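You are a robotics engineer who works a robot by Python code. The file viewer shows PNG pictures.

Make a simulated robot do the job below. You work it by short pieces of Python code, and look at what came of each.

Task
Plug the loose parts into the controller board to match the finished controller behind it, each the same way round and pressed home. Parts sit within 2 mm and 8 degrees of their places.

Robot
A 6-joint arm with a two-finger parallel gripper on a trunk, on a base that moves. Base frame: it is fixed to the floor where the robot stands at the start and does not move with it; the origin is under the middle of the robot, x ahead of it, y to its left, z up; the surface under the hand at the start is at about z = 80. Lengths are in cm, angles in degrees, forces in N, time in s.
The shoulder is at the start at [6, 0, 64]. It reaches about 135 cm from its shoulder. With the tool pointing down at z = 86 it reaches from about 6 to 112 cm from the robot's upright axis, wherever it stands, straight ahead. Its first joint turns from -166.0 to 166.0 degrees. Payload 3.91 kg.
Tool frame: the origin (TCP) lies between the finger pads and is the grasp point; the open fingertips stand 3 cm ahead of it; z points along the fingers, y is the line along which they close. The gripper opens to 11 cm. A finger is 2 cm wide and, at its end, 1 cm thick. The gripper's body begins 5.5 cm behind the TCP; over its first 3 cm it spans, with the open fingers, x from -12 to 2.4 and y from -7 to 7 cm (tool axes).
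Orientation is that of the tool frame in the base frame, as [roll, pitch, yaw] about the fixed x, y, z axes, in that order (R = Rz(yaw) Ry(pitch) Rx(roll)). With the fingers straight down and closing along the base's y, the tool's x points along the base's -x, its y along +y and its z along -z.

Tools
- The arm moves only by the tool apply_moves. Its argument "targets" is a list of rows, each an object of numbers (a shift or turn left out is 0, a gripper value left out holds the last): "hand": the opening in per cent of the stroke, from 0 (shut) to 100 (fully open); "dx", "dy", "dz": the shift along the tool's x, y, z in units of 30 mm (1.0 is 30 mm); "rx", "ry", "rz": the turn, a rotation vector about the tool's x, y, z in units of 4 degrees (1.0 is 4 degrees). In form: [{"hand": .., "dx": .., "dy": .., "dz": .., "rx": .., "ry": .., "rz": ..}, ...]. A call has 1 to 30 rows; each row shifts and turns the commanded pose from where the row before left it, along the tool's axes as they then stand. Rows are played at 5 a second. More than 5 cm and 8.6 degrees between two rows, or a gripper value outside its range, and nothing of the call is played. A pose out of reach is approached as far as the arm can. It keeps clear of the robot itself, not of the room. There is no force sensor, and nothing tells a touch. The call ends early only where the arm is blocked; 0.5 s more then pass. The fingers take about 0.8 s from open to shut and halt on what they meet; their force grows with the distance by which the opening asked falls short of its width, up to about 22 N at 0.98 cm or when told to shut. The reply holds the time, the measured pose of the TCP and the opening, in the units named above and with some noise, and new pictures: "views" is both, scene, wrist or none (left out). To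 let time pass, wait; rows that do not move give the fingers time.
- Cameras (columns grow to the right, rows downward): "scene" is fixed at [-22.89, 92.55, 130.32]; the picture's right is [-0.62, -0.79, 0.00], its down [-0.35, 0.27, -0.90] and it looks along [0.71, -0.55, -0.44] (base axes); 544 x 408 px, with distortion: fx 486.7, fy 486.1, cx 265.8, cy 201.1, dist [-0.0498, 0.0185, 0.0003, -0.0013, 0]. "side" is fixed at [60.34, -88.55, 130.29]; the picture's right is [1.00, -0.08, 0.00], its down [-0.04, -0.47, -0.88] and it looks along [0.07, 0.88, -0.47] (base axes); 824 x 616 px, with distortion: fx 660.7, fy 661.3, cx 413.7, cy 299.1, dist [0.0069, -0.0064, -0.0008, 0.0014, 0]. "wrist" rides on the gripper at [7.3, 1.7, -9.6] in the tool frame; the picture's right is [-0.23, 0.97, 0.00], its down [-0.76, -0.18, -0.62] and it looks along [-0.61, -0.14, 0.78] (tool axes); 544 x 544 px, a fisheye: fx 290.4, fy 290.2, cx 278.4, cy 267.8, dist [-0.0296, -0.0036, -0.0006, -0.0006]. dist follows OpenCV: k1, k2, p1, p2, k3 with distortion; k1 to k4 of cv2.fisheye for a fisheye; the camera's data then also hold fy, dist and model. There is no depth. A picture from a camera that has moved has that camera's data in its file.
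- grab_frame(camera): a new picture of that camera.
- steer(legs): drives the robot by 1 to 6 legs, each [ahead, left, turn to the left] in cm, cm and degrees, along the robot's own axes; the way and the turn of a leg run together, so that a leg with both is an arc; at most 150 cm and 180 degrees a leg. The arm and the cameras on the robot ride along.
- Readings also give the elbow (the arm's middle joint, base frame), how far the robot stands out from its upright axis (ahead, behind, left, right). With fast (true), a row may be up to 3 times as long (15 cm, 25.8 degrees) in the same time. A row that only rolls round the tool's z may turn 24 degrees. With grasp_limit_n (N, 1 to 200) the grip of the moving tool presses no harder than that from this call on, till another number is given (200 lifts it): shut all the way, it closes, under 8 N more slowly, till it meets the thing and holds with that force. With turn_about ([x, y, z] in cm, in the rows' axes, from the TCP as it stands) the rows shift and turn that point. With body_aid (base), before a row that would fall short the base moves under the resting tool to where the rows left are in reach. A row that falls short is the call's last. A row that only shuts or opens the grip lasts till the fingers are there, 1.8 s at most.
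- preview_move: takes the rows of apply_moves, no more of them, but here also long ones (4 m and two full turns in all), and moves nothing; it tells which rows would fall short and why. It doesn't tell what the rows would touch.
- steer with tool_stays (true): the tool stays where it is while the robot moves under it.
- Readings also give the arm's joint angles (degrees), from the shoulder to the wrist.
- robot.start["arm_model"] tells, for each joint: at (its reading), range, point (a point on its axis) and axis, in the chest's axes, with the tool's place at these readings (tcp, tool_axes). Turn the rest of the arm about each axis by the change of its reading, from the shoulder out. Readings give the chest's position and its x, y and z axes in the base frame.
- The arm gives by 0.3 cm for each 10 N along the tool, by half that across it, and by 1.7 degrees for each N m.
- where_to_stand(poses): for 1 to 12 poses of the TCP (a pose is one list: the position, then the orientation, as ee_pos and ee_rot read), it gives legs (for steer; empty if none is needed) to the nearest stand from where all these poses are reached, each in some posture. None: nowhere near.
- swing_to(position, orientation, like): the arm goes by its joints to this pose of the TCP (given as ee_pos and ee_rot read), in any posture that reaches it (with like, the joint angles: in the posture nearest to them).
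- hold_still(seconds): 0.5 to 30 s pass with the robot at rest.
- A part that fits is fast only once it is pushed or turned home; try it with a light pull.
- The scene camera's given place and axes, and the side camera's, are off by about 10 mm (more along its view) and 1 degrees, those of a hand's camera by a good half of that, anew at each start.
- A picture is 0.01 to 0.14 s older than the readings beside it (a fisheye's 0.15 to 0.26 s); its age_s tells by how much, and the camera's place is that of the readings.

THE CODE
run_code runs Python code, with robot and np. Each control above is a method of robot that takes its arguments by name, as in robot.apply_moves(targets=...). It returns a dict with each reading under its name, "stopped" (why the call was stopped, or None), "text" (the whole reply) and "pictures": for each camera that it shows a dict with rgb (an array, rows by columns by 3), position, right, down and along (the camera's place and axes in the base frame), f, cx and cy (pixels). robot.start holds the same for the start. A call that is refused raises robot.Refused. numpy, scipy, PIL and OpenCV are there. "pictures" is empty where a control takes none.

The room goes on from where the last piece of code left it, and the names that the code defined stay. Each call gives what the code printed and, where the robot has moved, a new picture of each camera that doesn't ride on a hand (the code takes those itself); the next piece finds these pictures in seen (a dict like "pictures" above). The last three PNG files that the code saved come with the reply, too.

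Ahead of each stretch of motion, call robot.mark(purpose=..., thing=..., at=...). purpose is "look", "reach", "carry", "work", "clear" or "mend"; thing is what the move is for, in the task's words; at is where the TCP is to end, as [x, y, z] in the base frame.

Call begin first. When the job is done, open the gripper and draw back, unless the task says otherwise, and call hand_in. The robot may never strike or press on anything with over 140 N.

Request:
begin()

```text
The code runs in /workdir/runs/start0.
time_s: 0.0
ee_pos: [58.98, -6.14, 105.39]
ee_rot: [-179.9, 0.2, -179.9]
finger_gap: 11.0
joint angles: [6.6, -6.2, 0.0, 98.2, -0.1, 87.7, -6.6]
elbow: [4.15, 0.15, 123.66]
robot x, y, heading: [-0.01, 0.25, 0.1]
stands out: [71.4, 30.5, 30.5, 30.5]
chest position: [6.16, 0.06, 63.86]
chest axes: [[1.0, 0.0, -0.0025], [0.0, 1.0, 0.0002], [0.0025, -0.0002, 1.0]]
at 0 s; pictures: scene, side
```

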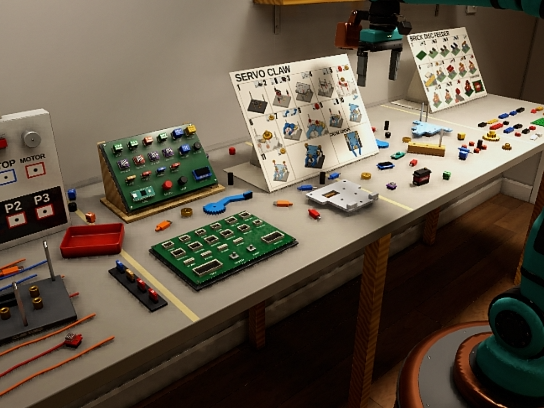

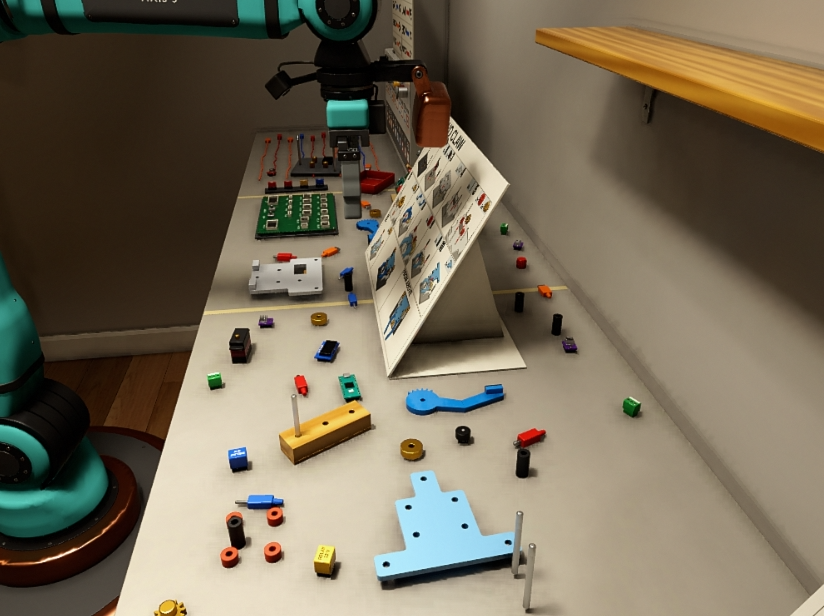

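```python
import cv2, json
from PIL import Image
print({k:(v if k!='pictures' else list(v.keys())) for k,v in robot.start.items()})
P=robot.start['pictures']
for k,v in P.items():
    print(k,{a:b for a,b in v.items() if a!='rgb'})
def crop(rgb,x0,y0,x1,y1,s,name):
    im=Image.fromarray(rgb[y0:y1,x0:x1]).resize((int((x1-x0)*s),int((y1-y0)*s)),Image.BICUBIC); im.save(name)
crop(P['scene']['rgb'],80,110,320,320,5,'a.png')
crop(P['side']['rgb'],230,140,430,270,6,'b.png')
w=robot.grab_frame(camera='wrist')
print(w.keys(), w['text'])
Image.fromarray(w['pictures']['wrist']['rgb']).resize((1088,1088),Image.BICUBIC).save('c.png')
print({a:b for a,b in w['pictures']['wrist'].items() if a!='rgb'})
```

```text
{'stopped': None, 'text': 'time_s: 0.0\nee_pos: [58.98, -6.14, 105.39]\nee_rot: [-179.9, 0.2, -179.9]\nfinger_gap: 11.0\njoint angles: [6.6, -6.2, 0.0, 98.2, -0.1, 87.7, -6.6]\nelbow: [4.15, 0.15, 123.66]\nrobot x, y, heading: [-0.01, 0.25, 0.1]\nstands out: [71.4, 30.5, 30.5, 30.5]\nchest position: [6.16, 0.06, 63.86]\nchest axes: [[1.0, 0.0, -0.0025], [0.0, 1.0, 0.0002], [0.0025, -0.0002, 1.0]]', 'time_s': 0.0, 'ee_pos': [58.98, -6.14, 105.39], 'ee_rot': [-179.9, 0.2, -179.9], 'finger_gap': 11.0, 'joint angles': [6.6, -6.2, 0.0, 98.2, -0.1, 87.7, -6.6], 'elbow': [4.15, 0.15, 123.66], 'robot x, y, heading': [-0.01, 0.25, 0.1], 'stands out': [71.4, 30.5, 30.5, 30.5], 'chest position': [6.16, 0.06, 63.86], 'chest axes': [[1.0, 0.0, -0.0025], [0.0, 1.0, 0.0002], [0.0025, -0.0002, 1.0]], 'pictures': ['scene', 'wrist', 'side'], 'arm_model': {'at': [6.61, -6.18, 0.0, 98.24, -0.05, 87.73, -6.63], 'range': [[-164.0, 164.0], [-84.0, 118.0], [0.0, 0.0], [2.0, 147.0], [-164.0, 164.0], [-115.0, 115.0], [-172.0, 172.0]], 'point': [[-0.12, 0.01, -14.93], [-0.16, 0.01, 0.07], [-2.1, 0.23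, 17.74], [-2.08, 0.23, 59.5], [15.46, -1.8, 63.53], [52.4, -6.08, 62.28], [52.44, -6.09, 55.28]], 'axis': [[0.0025, -0.0002, -1.0], [0.115, 0.9934, 0.0001], [0.0, 0.0, 0.0], [0.115, 0.9934, 0.0001], [0.9928, -0.115, -0.0335], [0.115, 0.9934, -0.0008], [0.0059, -0.0015, -1.0]], 'slides': [False, False, False, False, False, False, False], 'tcp': [52.52, -6.11, 41.78], 'tool_axes': [[-1.0, -0.0004, -0.0059], [-0.0004, 1.0, -0.0015], [0.0059, -0.0015, -1.0]]}}
scene {'position': array([-22.89,  92.55, 130.32]), 'right': array([-0.6152, -0.7884,  0.    ]), 'down': array([-0.3497,  0.2729, -0.8962]), 'along': array([ 0.7066, -0.5513, -0.4436]), 'f': 486.7, 'cx': 265.8, 'cy': 201.1, 'fy': 486.1, 'dist': array([-0.0498,  0.0185,  0.0003, -0.0013,  0.    ]), 'model': 'radial', 'age_s': 0.047}
wrist {'position': array([ 51.78,  -4.4 , 114.89]), 'right': array([ 0.2277,  0.9737, -0.0015]), 'down': array([ 0.7608, -0.1769,  0.6244]), 'along': array([ 0.6077, -0.1434, -0.7811]), 'f': 290.4, 'cx': 278.4, 'cy': 267.8, 'fy': 290.2, 'dist': array([-0.0296, -0.0036, -0.0006, -0.0006]), 'model': 'fisheye', 'age_s': 0.172}
side {'position': array([ 60.34, -88.55, 130.29]), 'right': array([ 0.9966, -0.0822,  0.    ]), 'down': array([-0.0385, -0.4666, -0.8836]), 'along': array([ 0.0726,  0.8806, -0.4682]), 'f': 660.7, 'cx': 413.7, 'cy': 299.1, 'fy': 661.3, 'dist': array([ 0.0069, -0.0064, -0.0008,  0.0014,  0.    ]), 'model': 'radial', 'age_s': 0.023}
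dict_keys(['stopped', 'text', 'taken', 'pictures']) taken
{'position': array([ 51.78,  -4.4 , 114.89]), 'right': array([ 0.2277,  0.9737, -0.0015]), 'down': array([ 0.7608, -0.1769,  0.6244]), 'along': array([ 0.6077, -0.1434, -0.7811]), 'f': 290.4, 'cx': 278.4, 'cy': 267.8, 'fy': 290.2, 'dist': array([-0.0296, -0.0036, -0.0006, -0.0006]), 'model': 'fisheye', 'age_s': 0.172}
at 0 s; pictures: a.png, b.png, c.png
```

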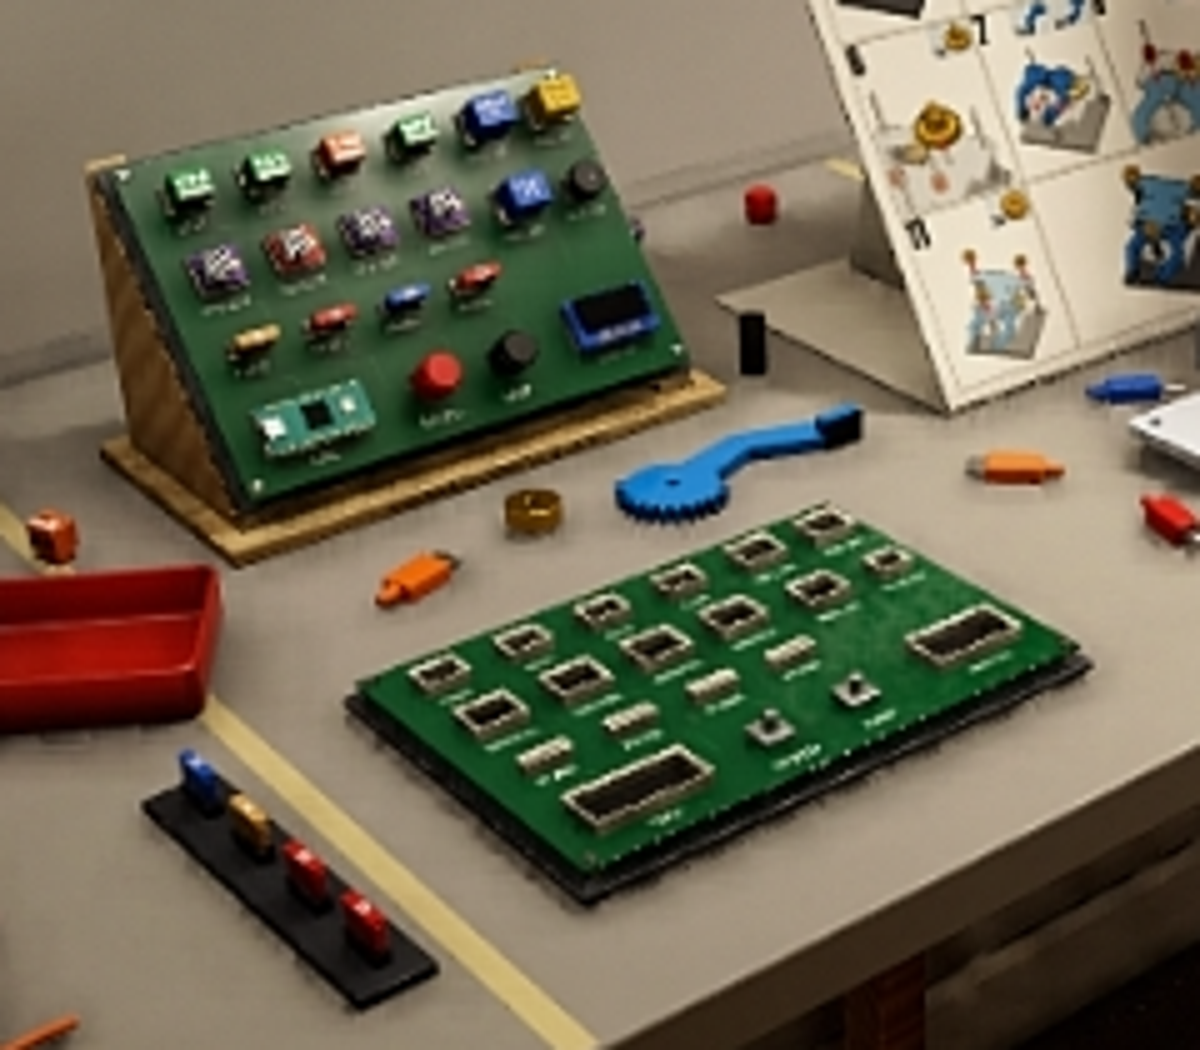

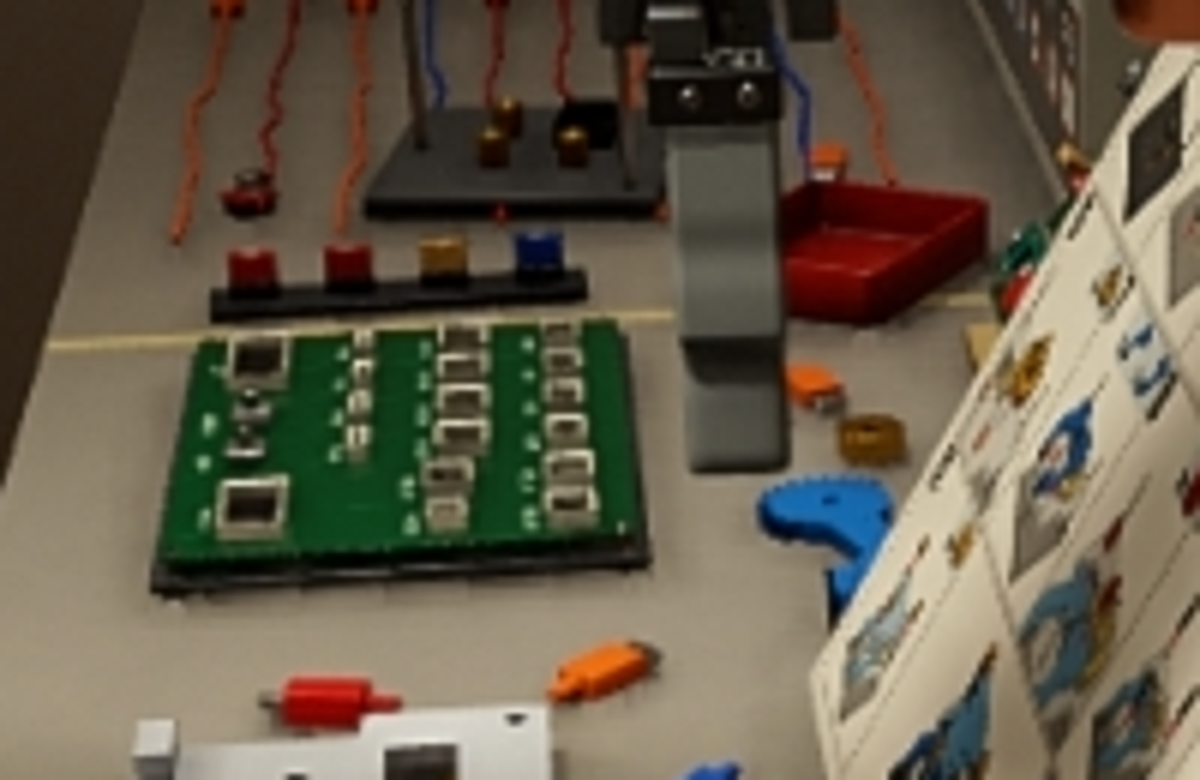

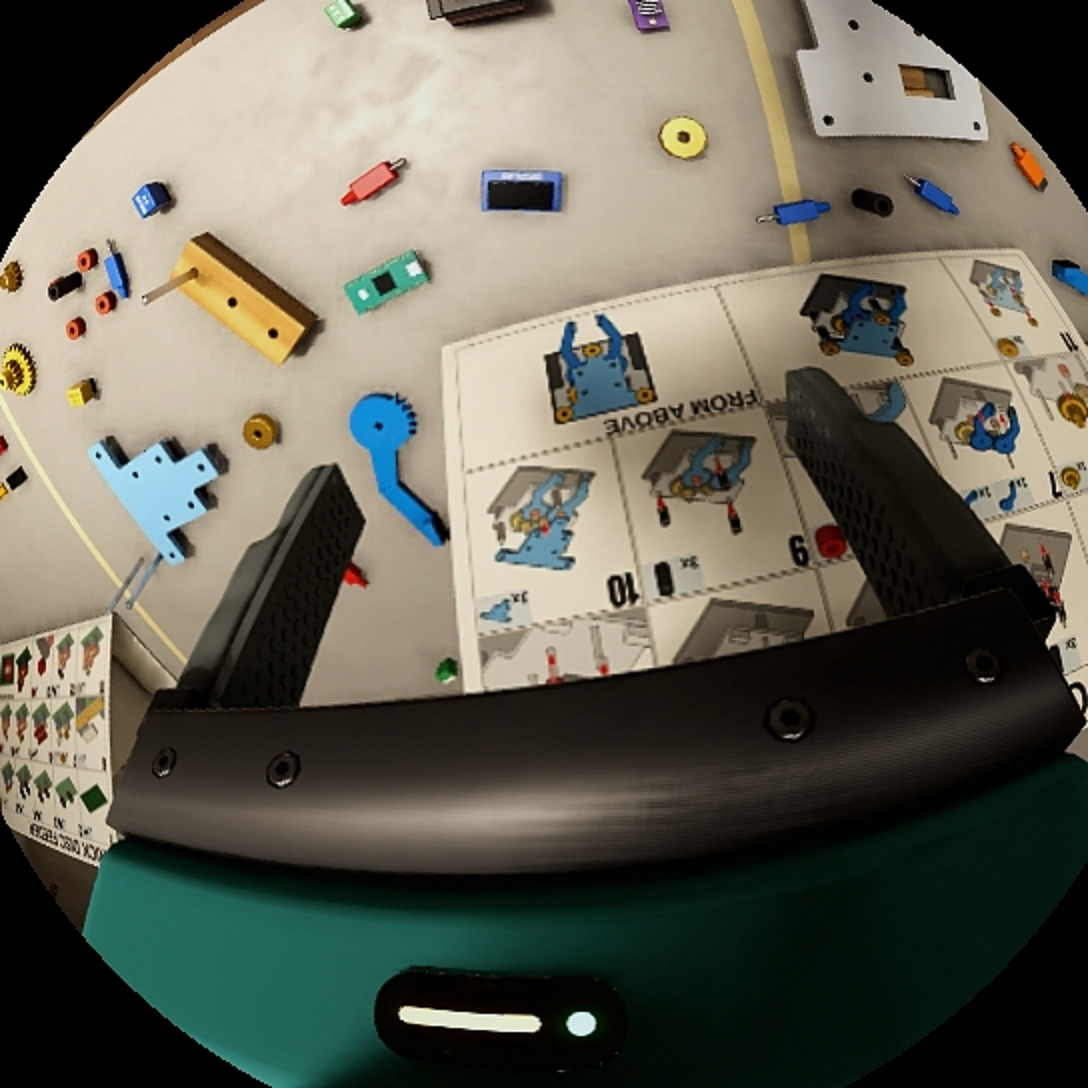

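```python
from scipy.spatial.transform import Rotation as Rot
def grab(cam,n=1):
    acc=None
    for i in range(n):
        p=robot.grab_frame(camera=cam)['pictures'][cam]
        acc=p['rgb'].astype(float) if acc is None else acc+p['rgb']
    p=dict(p); p['rgb']=np.clip(acc/n+.5,0,255).astype(np.uint8); p['flt']=acc/n
    return p
S0=grab('scene',8); D0=grab('side',8); W0=grab('wrist',6)
def up(rgb,s): return cv2.resize(rgb,None,fx=s,fy=s,interpolation=cv2.INTER_LANCZOS4)
def save(a,n): Image.fromarray(a).save(n)
def gam(a,g=0.75): return (255*(a/255.)**g).astype(np.uint8)
save(gam(up(S0['rgb'][0:260,250:544],5)),'a.png')
save(gam(up(S0['rgb'][90:408,0:300],4)),'b.png')
save(gam(up(D0['rgb'][110:616,120:700],2.5)),'c.png')
print(robot.hold_still.__doc__)
```

```text
None
at 0 s; pictures: a.png, b.png, c.png
```

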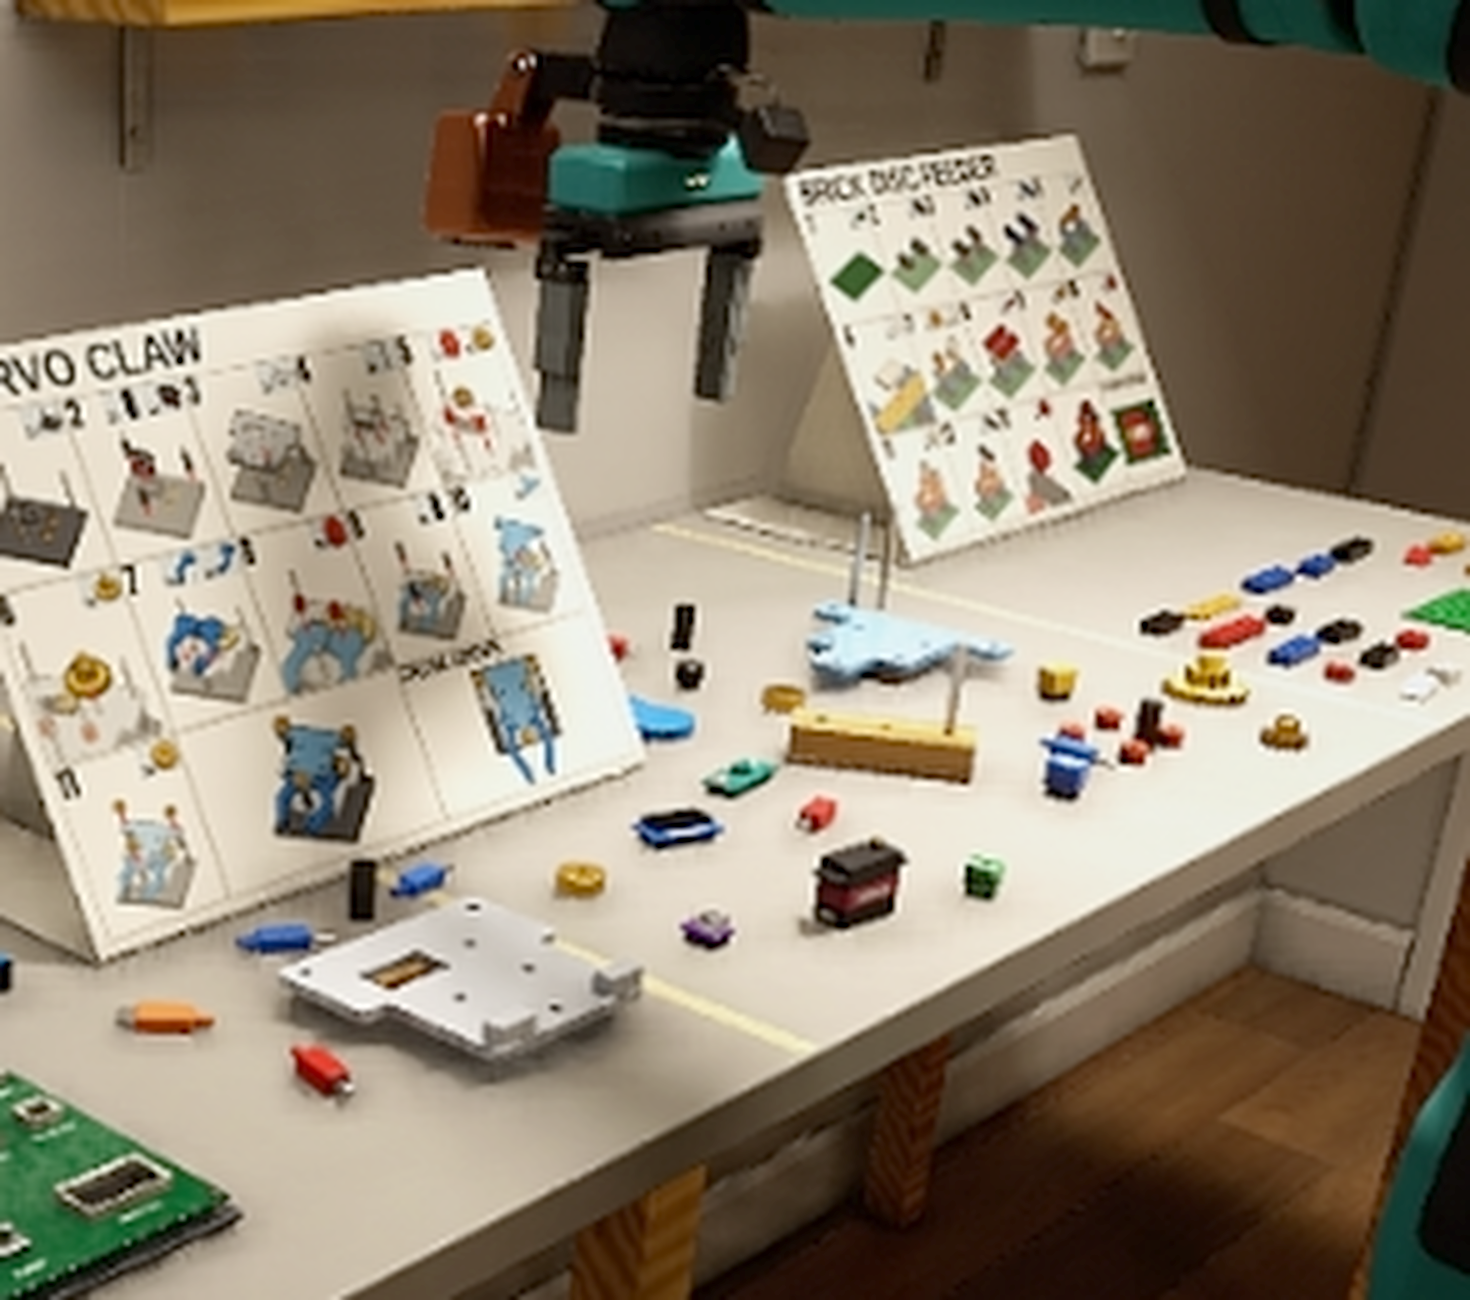

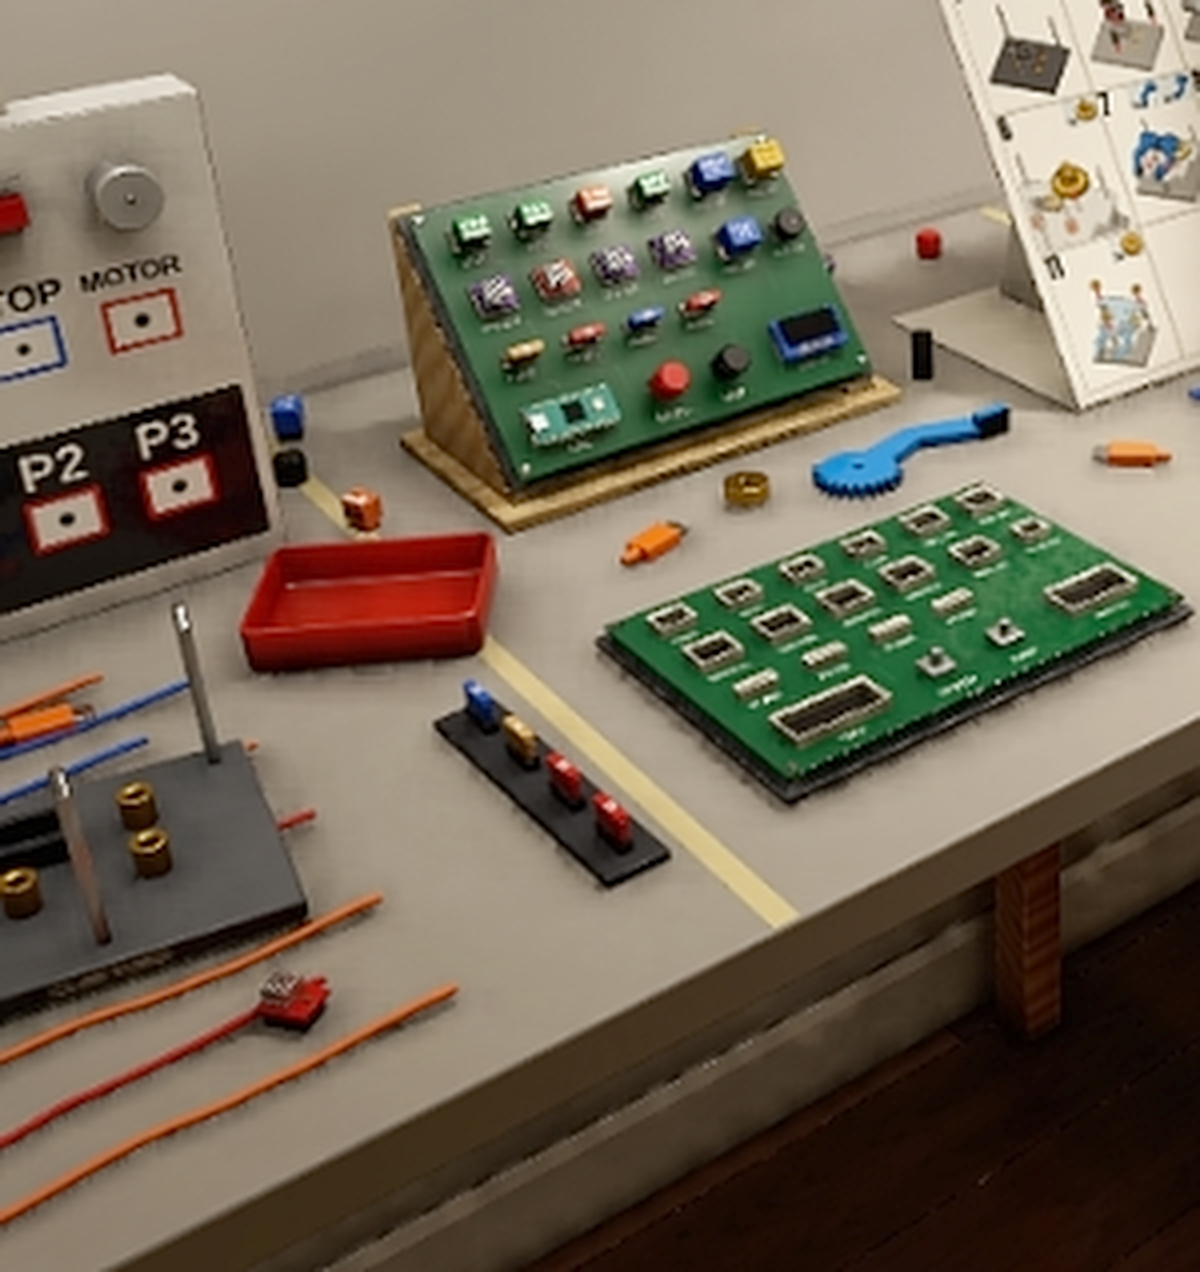

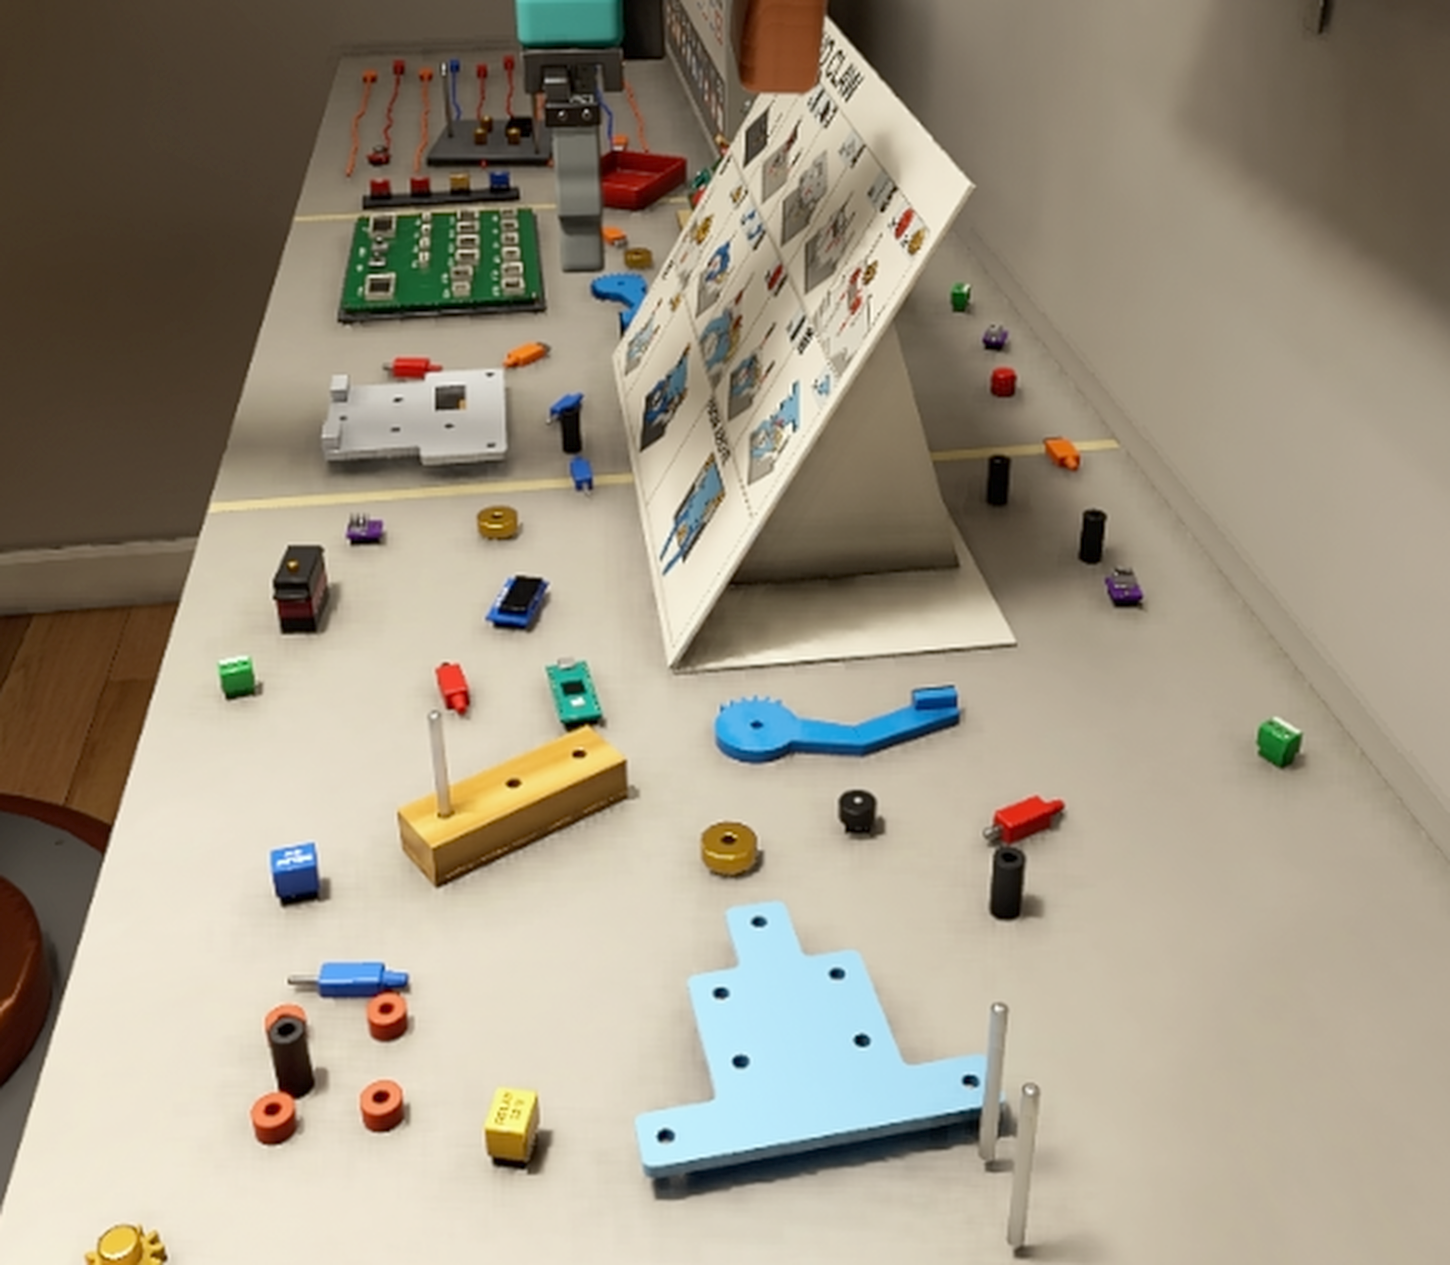

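```python
def camR(p): return np.array([p['right'],p['down'],p['along']],float).T
def camK(p): return np.array([[p['f'],0,p['cx']],[0,p['fy'],p['cy']],[0,0,1.]])
def proj(p,X):
    X=np.atleast_2d(np.array(X,float)); c=(X-p['position'])@camR(p)
    if p['model']=='fisheye':
        r=np.hypot(c[:,0],c[:,1]); th=np.arctan2(r,c[:,2]); k=p['dist']
        td=th*(1+k[0]*th**2+k[1]*th**4+k[2]*th**6+k[3]*th**8); s=td/np.maximum(r,1e-9)
        return np.c_[p['f']*c[:,0]*s+p['cx'],p['fy']*c[:,1]*s+p['cy']]
    x=c[:,0]/c[:,2]; y=c[:,1]/c[:,2]; k=p['dist']; r2=x*x+y*y
    g=1+k[0]*r2+k[1]*r2**2+k[4]*r2**3
    xd=x*g+2*k[2]*x*y+k[3]*(r2+2*x*x); yd=y*g+k[2]*(r2+2*y*y)+2*k[3]*x*y
    return np.c_[p['f']*xd+p['cx'],p['fy']*yd+p['cy']]
def ray(p,uv):
    uv=np.atleast_2d(np.array(uv,float))
    if p['model']=='fisheye':
        x=(uv[:,0]-p['cx'])/p['f']; y=(uv[:,1]-p['cy'])/p['fy']; td=np.hypot(x,y); th=td.copy(); k=p['dist']
        for i in range(12): th=td/(1+k[0]*th**2+k[1]*th**4+k[2]*th**6+k[3]*th**8)
        s=np.sin(th)/np.maximum(td,1e-9); d=np.c_[x*s,y*s,np.cos(th)]
    else:
        u=cv2.undistortPoints(uv.reshape(-1,1,2),camK(p),np.array(p['dist'],float)).reshape(-1,2)
        d=np.c_[u,np.ones(len(u))]; d/=np.linalg.norm(d,axis=1)[:,None]
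    return d@camR(p).T
def onz(p,uv,z):
    d=ray(p,uv); t=(z-p['position'][2])/d[:,2]; return p['position']+d*t[:,None]
def tri(obs):
    A=np.zeros((3,3)); b=np.zeros(3)
    for p,uv in obs:
        d=ray(p,uv)[0]; M=np.eye(3)-np.outer(d,d); A+=M; b+=M@p['position']
    X=np.linalg.solve(A,b)
    return X,[np.round(proj(p,X)[0]-uv,1) for p,uv in obs]
np.set_printoptions(precision=2,suppress=True,linewidth=160)
sa=lambda x,y:np.array([250+(x+.5)/5-.5,(y+.5)/5-.5]); sb=lambda x,y:np.array([(x+.5)/4-.5,90+(y+.5)/4-.5]); dc=lambda x,y:np.array([120+(x+.5)/2.5-.5,110+(y+.5)/2.5-.5]); wc=lambda x,y:np.array([(x+.5)/2-.5,(y+.5)/2-.5])
T={'greenA':[(S0,sa(983,875)),(D0,dc(236,675)),(W0,wc(342,13))],
'purpleA':[(S0,sa(708,930)),(D0,dc(365,530)),(W0,wc(649,14))],
'display':[(S0,sa(678,824)),(D0,dc(520,597)),(W0,wc(521,191))],
'cpu':[(S0,sa(740,773)),(D0,dc(573,690)),(W0,wc(387,282))],
'blueA':[(S0,sa(1066,775)),(D0,dc(295,868)),(W0,wc(151,199))],
'yellow':[(S0,sa(1057,680)),(D0,dc(512,1122)),(W0,wc(81,391))],
'buzzer':[(S0,sa(688,672)),(D0,dc(857,806))],
'brass':[(S0,sa(580,876)),(D0,dc(497,518)),(W0,wc(683,136))],
'sign bottom right':[(S0,sa(648,765)),(D0,dc(671,667)),(W0,wc(443,346))],
'sign bottom left':[(S0,sa(100,962)),(D0,dc(612,357)),(W0,wc(1019,249))],
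'sign top right':[(S0,sa(482,268)),(D0,dc(972,186))],
'fuse blue':[(S0,sb(480,700)),(D0,dc(499,180))],
'fuse red':[(S0,sb(611,815)),(D0,dc(379,187))],
'red driver':[(S0,sb(290,997)),(D0,dc(379,154))],
'red cap':[(S0,sb(929,243)),(D0,dc(1003,381))],
'board near left':[(S0,sb(792,782)),(D0,dc(361,214))],
'board far right':[(S0,sb(985,480)),(D0,dc(541,303))],
'board far left':[(S0,sb(606,628)),(D0,dc(531,209))],
'pin top':[(S0,sb(180,605)),(D0,dc(535,62))],
'pin wood':[(S0,sa(958,645)),(D0,dc(434,712)),(W0,wc(146,299))],
}
for k,o in T.items(): print(k,*tri(o))
print()
for k,uv in {'greenB':dc(1279,741),'greenC':dc(960,296),'purpleB':dc(1124,587),'purpleC':dc(994,337),'wall1':dc(1120,443),'wall2':dc(1440,810),'edge1':dc(210,510),'edge2':dc(5,1200),'signfoot':dc(1016,644),'black1':dc(1090,555),'black2':dc(997,498)}.items(): print(k,onz(D0,uv,80.5))
for k,uv in {'orange':sb(362,508),'blueB':sb(288,415),'blackcap':sb(290,466),'panel corner':sb(283,545),'stand front left':sb(510,530),'stand front right':sb(900,395),'stand back left':sb(402,445),'wall':sb(330,385),'tray':sb(490,540),'edge':sb(790,920)}.items(): print(k,onz(S0,uv,80.5))
```

```text
greenA [ 39.21 -14.44  80.64] [array([-2. ,  1.8]), array([-6.5, -3.9]), array([-3.1,  5.1])]
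purpleA [44.25  1.71 80.22] [array([-2.7,  1.9]), array([-4.2, -4.8]), array([-6.9,  2.9])]
display [54.02 -7.76 80.42] [array([-2.5,  1.6]), array([-4.9, -2.9]), array([-5.6,  3.8])]
cpu [ 57.16 -17.12  80.23] [array([-2.4,  1.6]), array([-4.5, -2. ]), array([-4.8,  3.4])]
blueA [ 44.7  -30.79  80.89] [array([-2.2,  1.1]), array([-8.2, -0.9]), array([-1.3,  4. ])]
yellow [ 54.77 -45.87  80.97] [array([-2.1,  0.4]), array([-9.9,  2.5]), array([-0.4,  3. ])]
buzzer [ 70.58 -29.36  81.01] [array([-0.9, -0.8]), array([-2.3,  2.3])]
brass [52.38  1.91 80.46] [array([-2.3,  1.6]), array([-3.9, -4.1]), array([-6.5,  2.8])]
sign bottom right [ 62.36 -15.11  79.84] [array([-2.7,  0.9]), array([-4.4, -0.9]), array([-4.7,  2.3])]
sign bottom left [60.16 27.06 80.21] [array([-1.6,  0.8]), array([-1.8, -4.5]), array([-5.6, -0.4])]
sign top right [ 77.47 -15.58 106.29] [array([0.2, 0.6]), array([ 0.7, -1.5])]
fuse blue [50.62 68.1  80.82] [array([2.2, 2.9]), array([ 1.5, -2.2])]
fuse red [39.28 67.14 80.73] [array([2.8, 3.2]), array([ 1.9, -2.3])]
red driver [37.68 81.13 79.78] [array([3.1, 3.6]), array([ 1.6, -2.2])]
red cap [88.6 18.  80.5] [array([0.3, 0.5]), array([ 0.5, -0.8])]
board near left [38.08 59.64 80.22] [array([0.8, 0.9]), array([ 0.6, -0.6])]
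board far right [55.26 36.79 80.32] [array([1.4, 1.7]), array([ 1.5, -1.9])]
board far left [53.82 60.45 80.29] [array([1.7, 2.2]), array([ 1.3, -1.9])]
pin top [53.92 79.12 88.9 ] [array([ 0., -0.]), array([-0.,  0.])]
pin wood [ 51.4  -28.75  87.35] [array([-1.4,  0.9]), array([-6.2, -0.3]), array([-0.8,  4.2])]

greenB [[ 92.44 -25.14  80.5 ]]
greenC [[88.65 34.04 80.5 ]]
purpleB [[ 89.   -10.48  80.5 ]]
purpleC [[89.54 25.58 80.5 ]]
wall1 [[93.97  7.3  80.5 ]]
wall2 [[ 97.92 -30.85  80.5 ]]
edge1 [[35.31  2.95 80.5 ]]
edge2 [[ 37.94 -47.19  80.5 ]]
signfoot [[ 81.53 -15.68  80.5 ]]
black1 [[88.03 -6.83 80.5 ]]
black2 [[84.13  0.48 80.5 ]]
orange [[73.99 65.49 80.5 ]]
blueB [[88.44 64.78 80.5 ]]
blackcap [[81.53 66.93 80.5 ]]
panel corner [[72.49 70.28 80.5 ]]
stand front left [[66.66 60.11 80.5 ]]
stand front right [[68.16 34.24 80.5 ]]
stand back left [[80.21 60.86 80.5 ]]
wall [[91.19 61.27 80.5 ]]
tray [[66.28 61.4  80.5 ]]
edge [[30.33 64.51 80.5 ]]
at 0 s; pictures: none, as the robot has not moved
```

```python
save(gam(up(D0['rgb'][0:260,240:824],2.5),0.6),'a.png')
save(gam(up(S0['rgb'][0:130,180:544],4),0.6),'b.png')
save(gam(up(S0['rgb'][115:230,90:230],10),0.8),'c.png')
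```

```text
at 0 s; pictures: a.png, b.png, c.png
```

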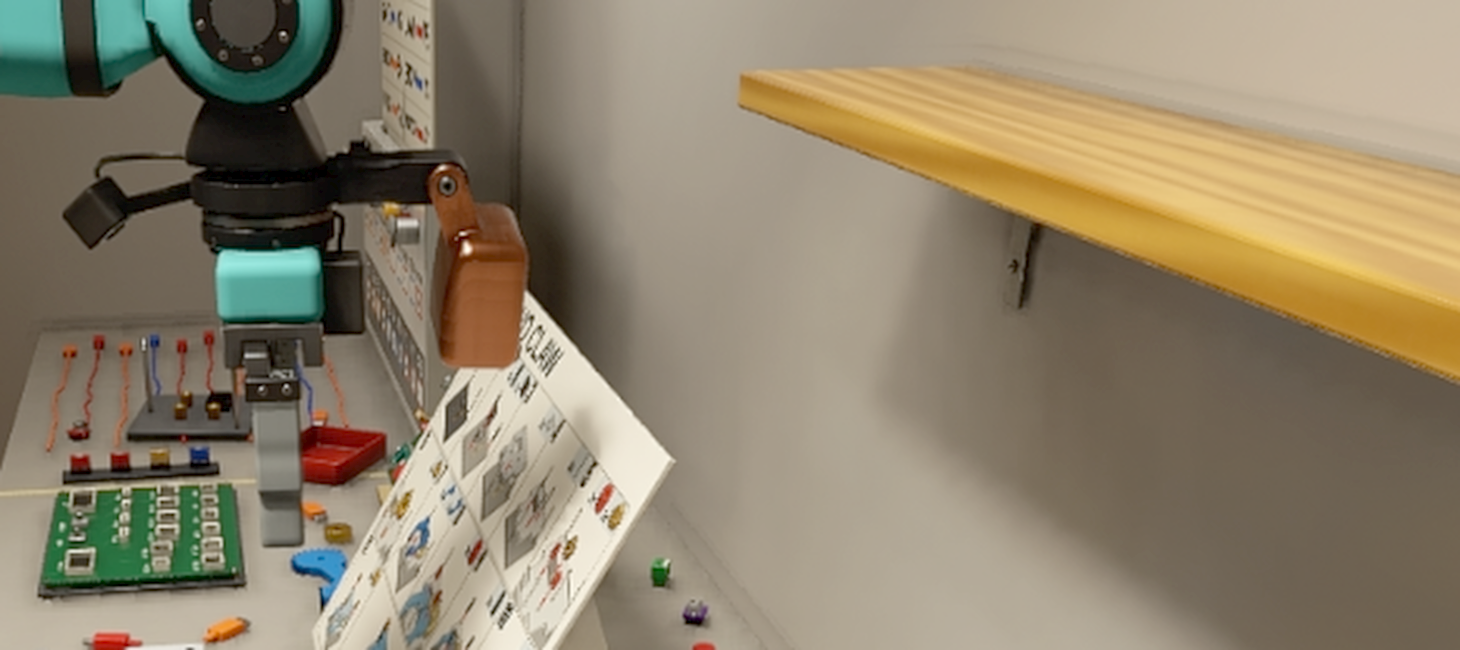

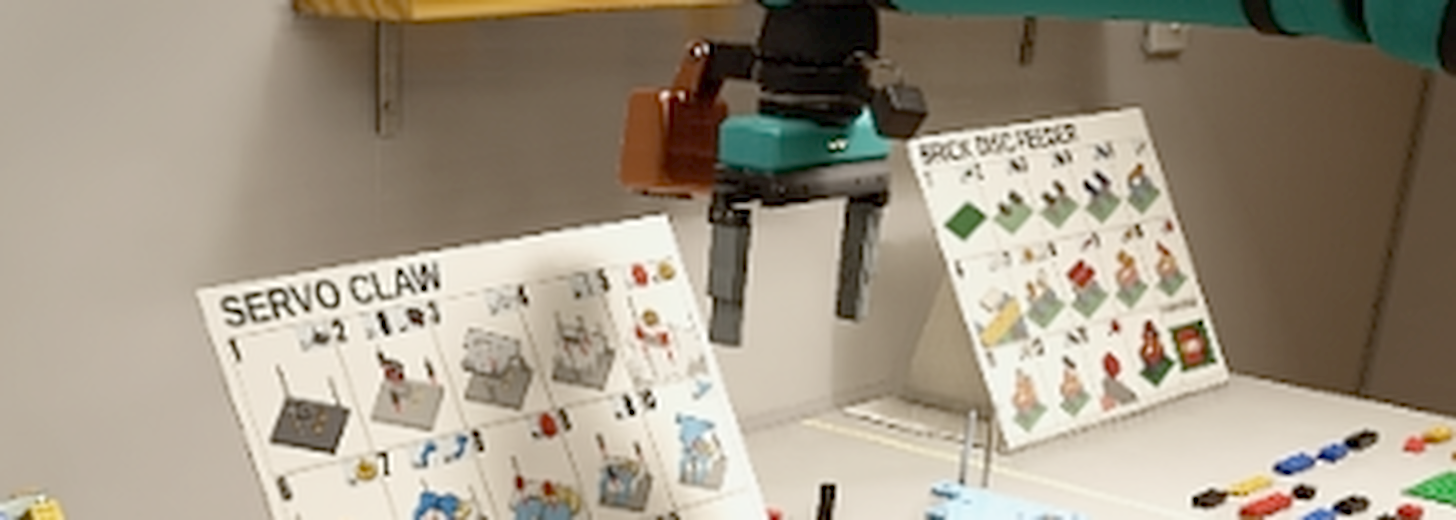

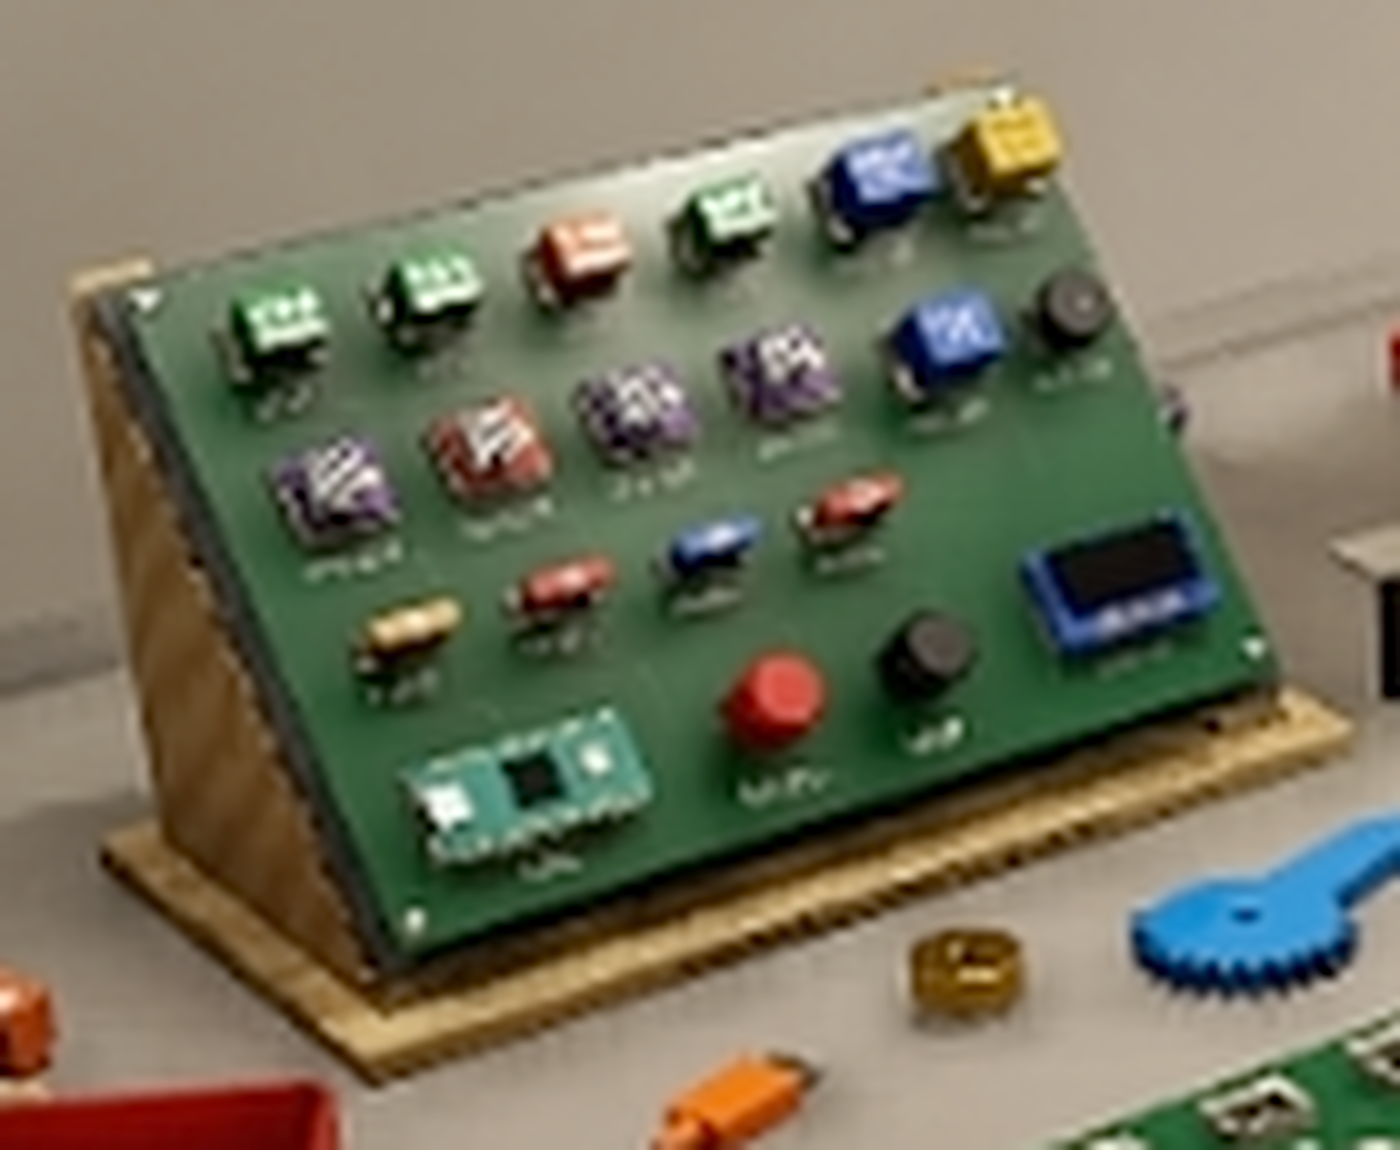

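```python
da=lambda x,y:np.array([240+(x+.5)/2.5-.5,(y+.5)/2.5-.5]); s4=lambda x,y:np.array([180+(x+.5)/4-.5,(y+.5)/4-.5]); s10=lambda x,y:np.array([90+(x+.5)/10-.5,115+(y+.5)/10-.5])
print('bracket bottom',tri([(D0,da(1015,307)),(S0,s4(388,133))]))
print('shelf corner front bottom',tri([(D0,da(740,106)),(S0,s4(388,21))]))
print('sign top left',tri([(D0,da(527,293)),(S0,s4(197,289))]))
print('finger tip -y',tri([(D0,da(283,545)),(S0,s4(850,320))]))
print('finger tip +y', onz(S0,s4(726,344),102.39), onz(S0,s4(850,320),102.39), onz(D0,da(283,545),102.39))
def onplane(p,uv,P0,n):
    d=ray(p,uv); t=((np.array(P0)-p['position'])@n)/(d@n); return p['position']+d*t[:,None]
for nm,uv in {'brown br':da(518,365),'brown bl':da(442,362),'brown tr':da(525,240),'brown arm':da(460,152),'cam left':da(63,213),'cam bottom':da(92,248),'cam top':da(105,178),'cable':da(97,160),'teal l':da(217,285),'teal r':da(323,285),'wrist r':da(345,10),'wrist l':da(158,20),'wrist b':da(252,103),'fore b':da(30,97),'body bottom':da(228,365)}.items():
    print(nm,onplane(D0,uv,[0,-6.14,0],np.array([0,1,0.]))-np.array([58.98,-6.14,105.39]))
nw=np.array([np.cos(np.radians(3.8)),np.sin(np.radians(3.8)),0])
for wx in (94.5,96,97.5):
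  print(wx,'shelf back bottom',onplane(S0,s4(297,12),[wx,7,0],nw),'shelf back top',onplane(D0,da(968,66),[wx,7,0],nw),'bracket',onplane(S0,s4(388,133),[wx,7,0],nw),onplane(D0,da(1015,307),[wx,7,0],nw),'bracket2',onplane(S0,s4(1027,64),[wx,7,0],nw))
for z in (120,122,124): print(z,onz(D0,[da(740,74),da(968,66),da(1459,305)],z))
print('panel top',tri([(D0,da(365,135)),(S0,sb(195,88))]))
```

```text
bracket bottom (array([ 97.15,  -5.41, 110.69]), [array([ 0.7, -1.9]), array([0.2, 0.8])])
shelf corner front bottom (array([ 84.6 ,   4.86, 119.62]), [array([ 0.9, -4.4]), array([0.3, 2.2])])
sign top left (array([ 76.42,  26.03, 105.46]), [array([ 1.7, -5. ]), array([1.3, 3.5])])
finger tip -y (array([ 59.2 , -14.45, 102.1 ]), [array([-0.1,  0.2]), array([-0.1, -0.1])])
finger tip +y [[ 58.5   -1.36 102.39]] [[ 58.3  -13.3  102.39]] [[ 59.22 -15.16 102.39]]
brown br [[12.36 -0.    2.85]]
brown bl [[ 8.5  -0.    3.09]]
brown tr [[12.56 -0.    8.99]]
brown arm [[ 9.33 -0.   13.1 ]]
cam left [[-9.58 -0.   10.59]]
cam bottom [[-8.38 -0.    8.95]]
cam top [[-7.46 -0.   12.15]]
cable [[-7.76 -0.   12.96]]
teal l [[-2.53 -0.    7.11]]
teal r [[ 2.64 -0.    7.01]]
wrist r [[ 4.02 -0.   19.3 ]]
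wrist l [[-4.46 -0.   18.94]]
wrist b [[-0.4  -0.   15.38]]
fore b [[-10.54  -0.    15.74]]
body bottom [[-2.22 -0.    3.17]]
94.5 shelf back bottom [[ 94.63   5.07 120.19]] shelf back top [[ 94.96   0.07 121.42]] bracket [[ 95.21  -3.74 111.25]] [[ 95.56  -8.92 111.28]] bracket2 [[101.22 -94.13 111.02]]
96 shelf back bottom [[ 96.21   3.9  120.05]] shelf back top [[ 96.24   3.35 121.09]] bracket [[ 96.8   -5.04 110.99]] [[ 96.86  -5.97 110.58]] bracket2 [[102.88 -96.64 110.76]]
97.5 shelf back bottom [[ 97.78   2.72 119.91]] shelf back top [[ 97.52   6.63 120.76]] bracket [[ 98.39  -6.33 110.74]] [[ 98.17  -3.02 109.88]] bracket2 [[104.55 -99.14 110.5 ]]
120 [[ 86.06  11.38 120.  ]
 [100.51  14.27 120.  ]
 [ 91.23 -46.3  120.  ]]
122 [[ 81.06  -8.04 122.  ]
 [ 92.7   -5.72 122.  ]
 [ 85.22 -54.51 122.  ]]
124 [[ 76.06 -27.46 124.  ]
 [ 84.89 -25.7  124.  ]
 [ 79.22 -62.72 124.  ]]
panel top (array([ 66.77,  71.66, 107.83]), [array([-1.3,  5.2]), array([-2.4, -6.3])])
at 0 s; pictures: none, as the robot has not moved
```

```python
import time, pickle
from scipy.spatial.transform import Slerp
from scipy.optimize import least_squares
R0=np.diag([-1.,1,-1])
def Rz(a): return Rot.from_euler('z',a,degrees=True).as_matrix()
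def Ry(a): return Rot.from_euler('y',a,degrees=True).as_matrix()
def Rx(a): return Rot.from_euler('x',a,degrees=True).as_matrix()
def tool(yaw=0,pitch=0,roll=0):
    # yaw 0: camera on the robot's side. pitch>0: fingers point away from the camera's side
    return Rz(yaw)@R0@Ry(-pitch)@Rx(roll)
def eul2R(e): return Rot.from_euler('xyz',e,degrees=True).as_matrix()
def R2eul(R): return Rot.from_matrix(R).as_euler('xyz',degrees=True)
def rv(R): return np.degrees(Rot.from_matrix(R).as_rotvec())
def vr(v): return Rot.from_rotvec(np.radians(v)).as_matrix()
class St: pass
st=St(); st.last=robot.start; st.p=np.array(robot.start['ee_pos']); st.R=eul2R(robot.start['ee_rot']); st.hand=100.
st.cp=st.p.copy(); st.cR=st.R.copy(); LOG=[]
def take(r):
    st.last=r; st.p=np.array(r['ee_pos']); st.R=eul2R(r['ee_rot'])
    LOG.append(dict(t=r['time_s'],p=st.p,R=st.R,cp=st.cp.copy(),cR=st.cR.copy(),q=r['joint angles'],gap=r['finger_gap']))
def plan(wps,p0=None,Rs=None,h0=None,v=4.4,w=7.8,acc=2.0):
    # wps: list of dict(p,R,h,r(blend cm),v); returns list of (p,R,h), one per row
    p0=st.cp if p0 is None else p0; Rs=st.cR if Rs is None else Rs; h0=st.hand if h0 is None else h0
    Ps=[np.array(p0,float)]; RR=[Rs]; H=[h0]; V=[]; B=[0]
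    for q in wps:
        Ps.append(np.array(q.get('p',Ps[-1]),float)); RR.append(q.get('R',RR[-1])); H.append(q.get('h',H[-1])); V.append(q.get('v',v)); B.append(q.get('r',0.4))
    n=len(V); L=[max(np.linalg.norm(Ps[i+1]-Ps[i])/V[i],np.linalg.norm(rv(RR[i].T@RR[i+1]))/w,1e-3) for i in range(n)]
    S=np.r_[0,np.cumsum(L)]
    def lin(s):
        i=min(max(np.searchsorted(S,s,side='right')-1,0),n-1); f=(s-S[i])/L[i]
        return Ps[i]+(Ps[i+1]-Ps[i])*f, RR[i]@vr(rv(RR[i].T@RR[i+1])*f), H[i]+(H[i+1]-H[i])*f
    def at(s):
        for i in range(1,n):
            b=min(B[i]*min(L[i-1],L[i]),2.0)
            if b>0 and abs(s-S[i])<b:
                t=(s-S[i]+b)/(2*b); a=lin(S[i]-b); c=lin(S[i]+b)
                p=(1-t)**2*a[0]+2*t*(1-t)*Ps[i]+t*t*c[0]
                R=RR[i]@vr((1-t)**2*rv(RR[i].T@a[1])+t*t*rv(RR[i].T@c[1]))
                return p,R,lin(s)[2]
        return lin(s)
    Tt=S[-1]; a=min(acc,Tt); N=int(np.ceil(Tt+a-1e-6)); N=max(N,1); out=[]
    for k in range(1,N+1):
        t=k/N*(Tt+a)
        s=t*t/(2*a) if t<a else (Tt-(Tt+a-t)**2/(2*a) if t>Tt else t-a/2)
        out.append(at(min(max(s,0),Tt)))
    return out
def torows(path,p0=None,Rs=None):
    p=st.cp if p0 is None else p0; R=st.cR if Rs is None else Rs; rows=[]
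    for q,Q,h in path:
        d=R.T@(q-p)/3; r=rv(R.T@Q)/4
        rows.append(dict(hand=float(np.clip(h,0,100)),dx=float(d[0]),dy=float(d[1]),dz=float(d[2]),rx=float(r[0]),ry=float(r[1]),rz=float(r[2]))); p,R=q,Q
    return rows
def play(path,quiet=False,**kw):
    for i in range(0,len(path),30):
        seg=path[i:i+30]; r=robot.apply_moves(targets=torows(seg),**kw)
        st.cp,st.cR,st.hand=seg[-1][0].copy(),seg[-1][1].copy(),seg[-1][2]; take(r)
        if r['stopped']: print('STOPPED',r['text']); raise RuntimeError('stopped')
    if not quiet: print('t',r['time_s'],'p',st.p,'err',st.p-st.cp,'rot err',rv(st.R@st.cR.T),'gap',r['finger_gap'],'q',r['joint angles'])
    return r
print(tool(0,30)[:,2])
path=plan([dict(p=[59,20,106],R=tool(3,10)),dict(p=[63,44,100],R=tool(4,32))])
print(len(path), robot.preview_move(targets=torows(path))['text'])
a=robot.grab_frame(camera='wrist')['pictures']['wrist']; b=robot.grab_frame(camera='wrist')['pictures']['wrist']
print(np.std(a['rgb'].astype(float)-b['rgb']),a['position'],b['position'],a['age_s'],b['age_s'])
print(onz(S0,s10(385,975),81.3),onz(S0,s10(1275,680),81.3))
nb=np.array([-np.sin(np.radians(3.8)),np.cos(np.radians(3.8)),0])
A=onz(S0,s10(385,975),81.3)[0];Bq=onz(S0,s10(1275,680),81.3)[0]
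print(onplane(S0,s10(115,285),A,nb),onplane(S0,s10(1015,75),Bq,nb))
```

```text
[ 0.5   0.   -0.87]
14 every row is in reach
1.1329024945755735 [ 51.78  -4.4  114.89] [ 51.78  -4.4  114.89] 0.172 0.172
[[69.41 58.59 81.3 ]] [[70.7  34.75 81.3 ]]
[[78.31 59.18 94.83]] [[80.49 35.4  94.48]]
at 0 s; pictures: scene, side
```

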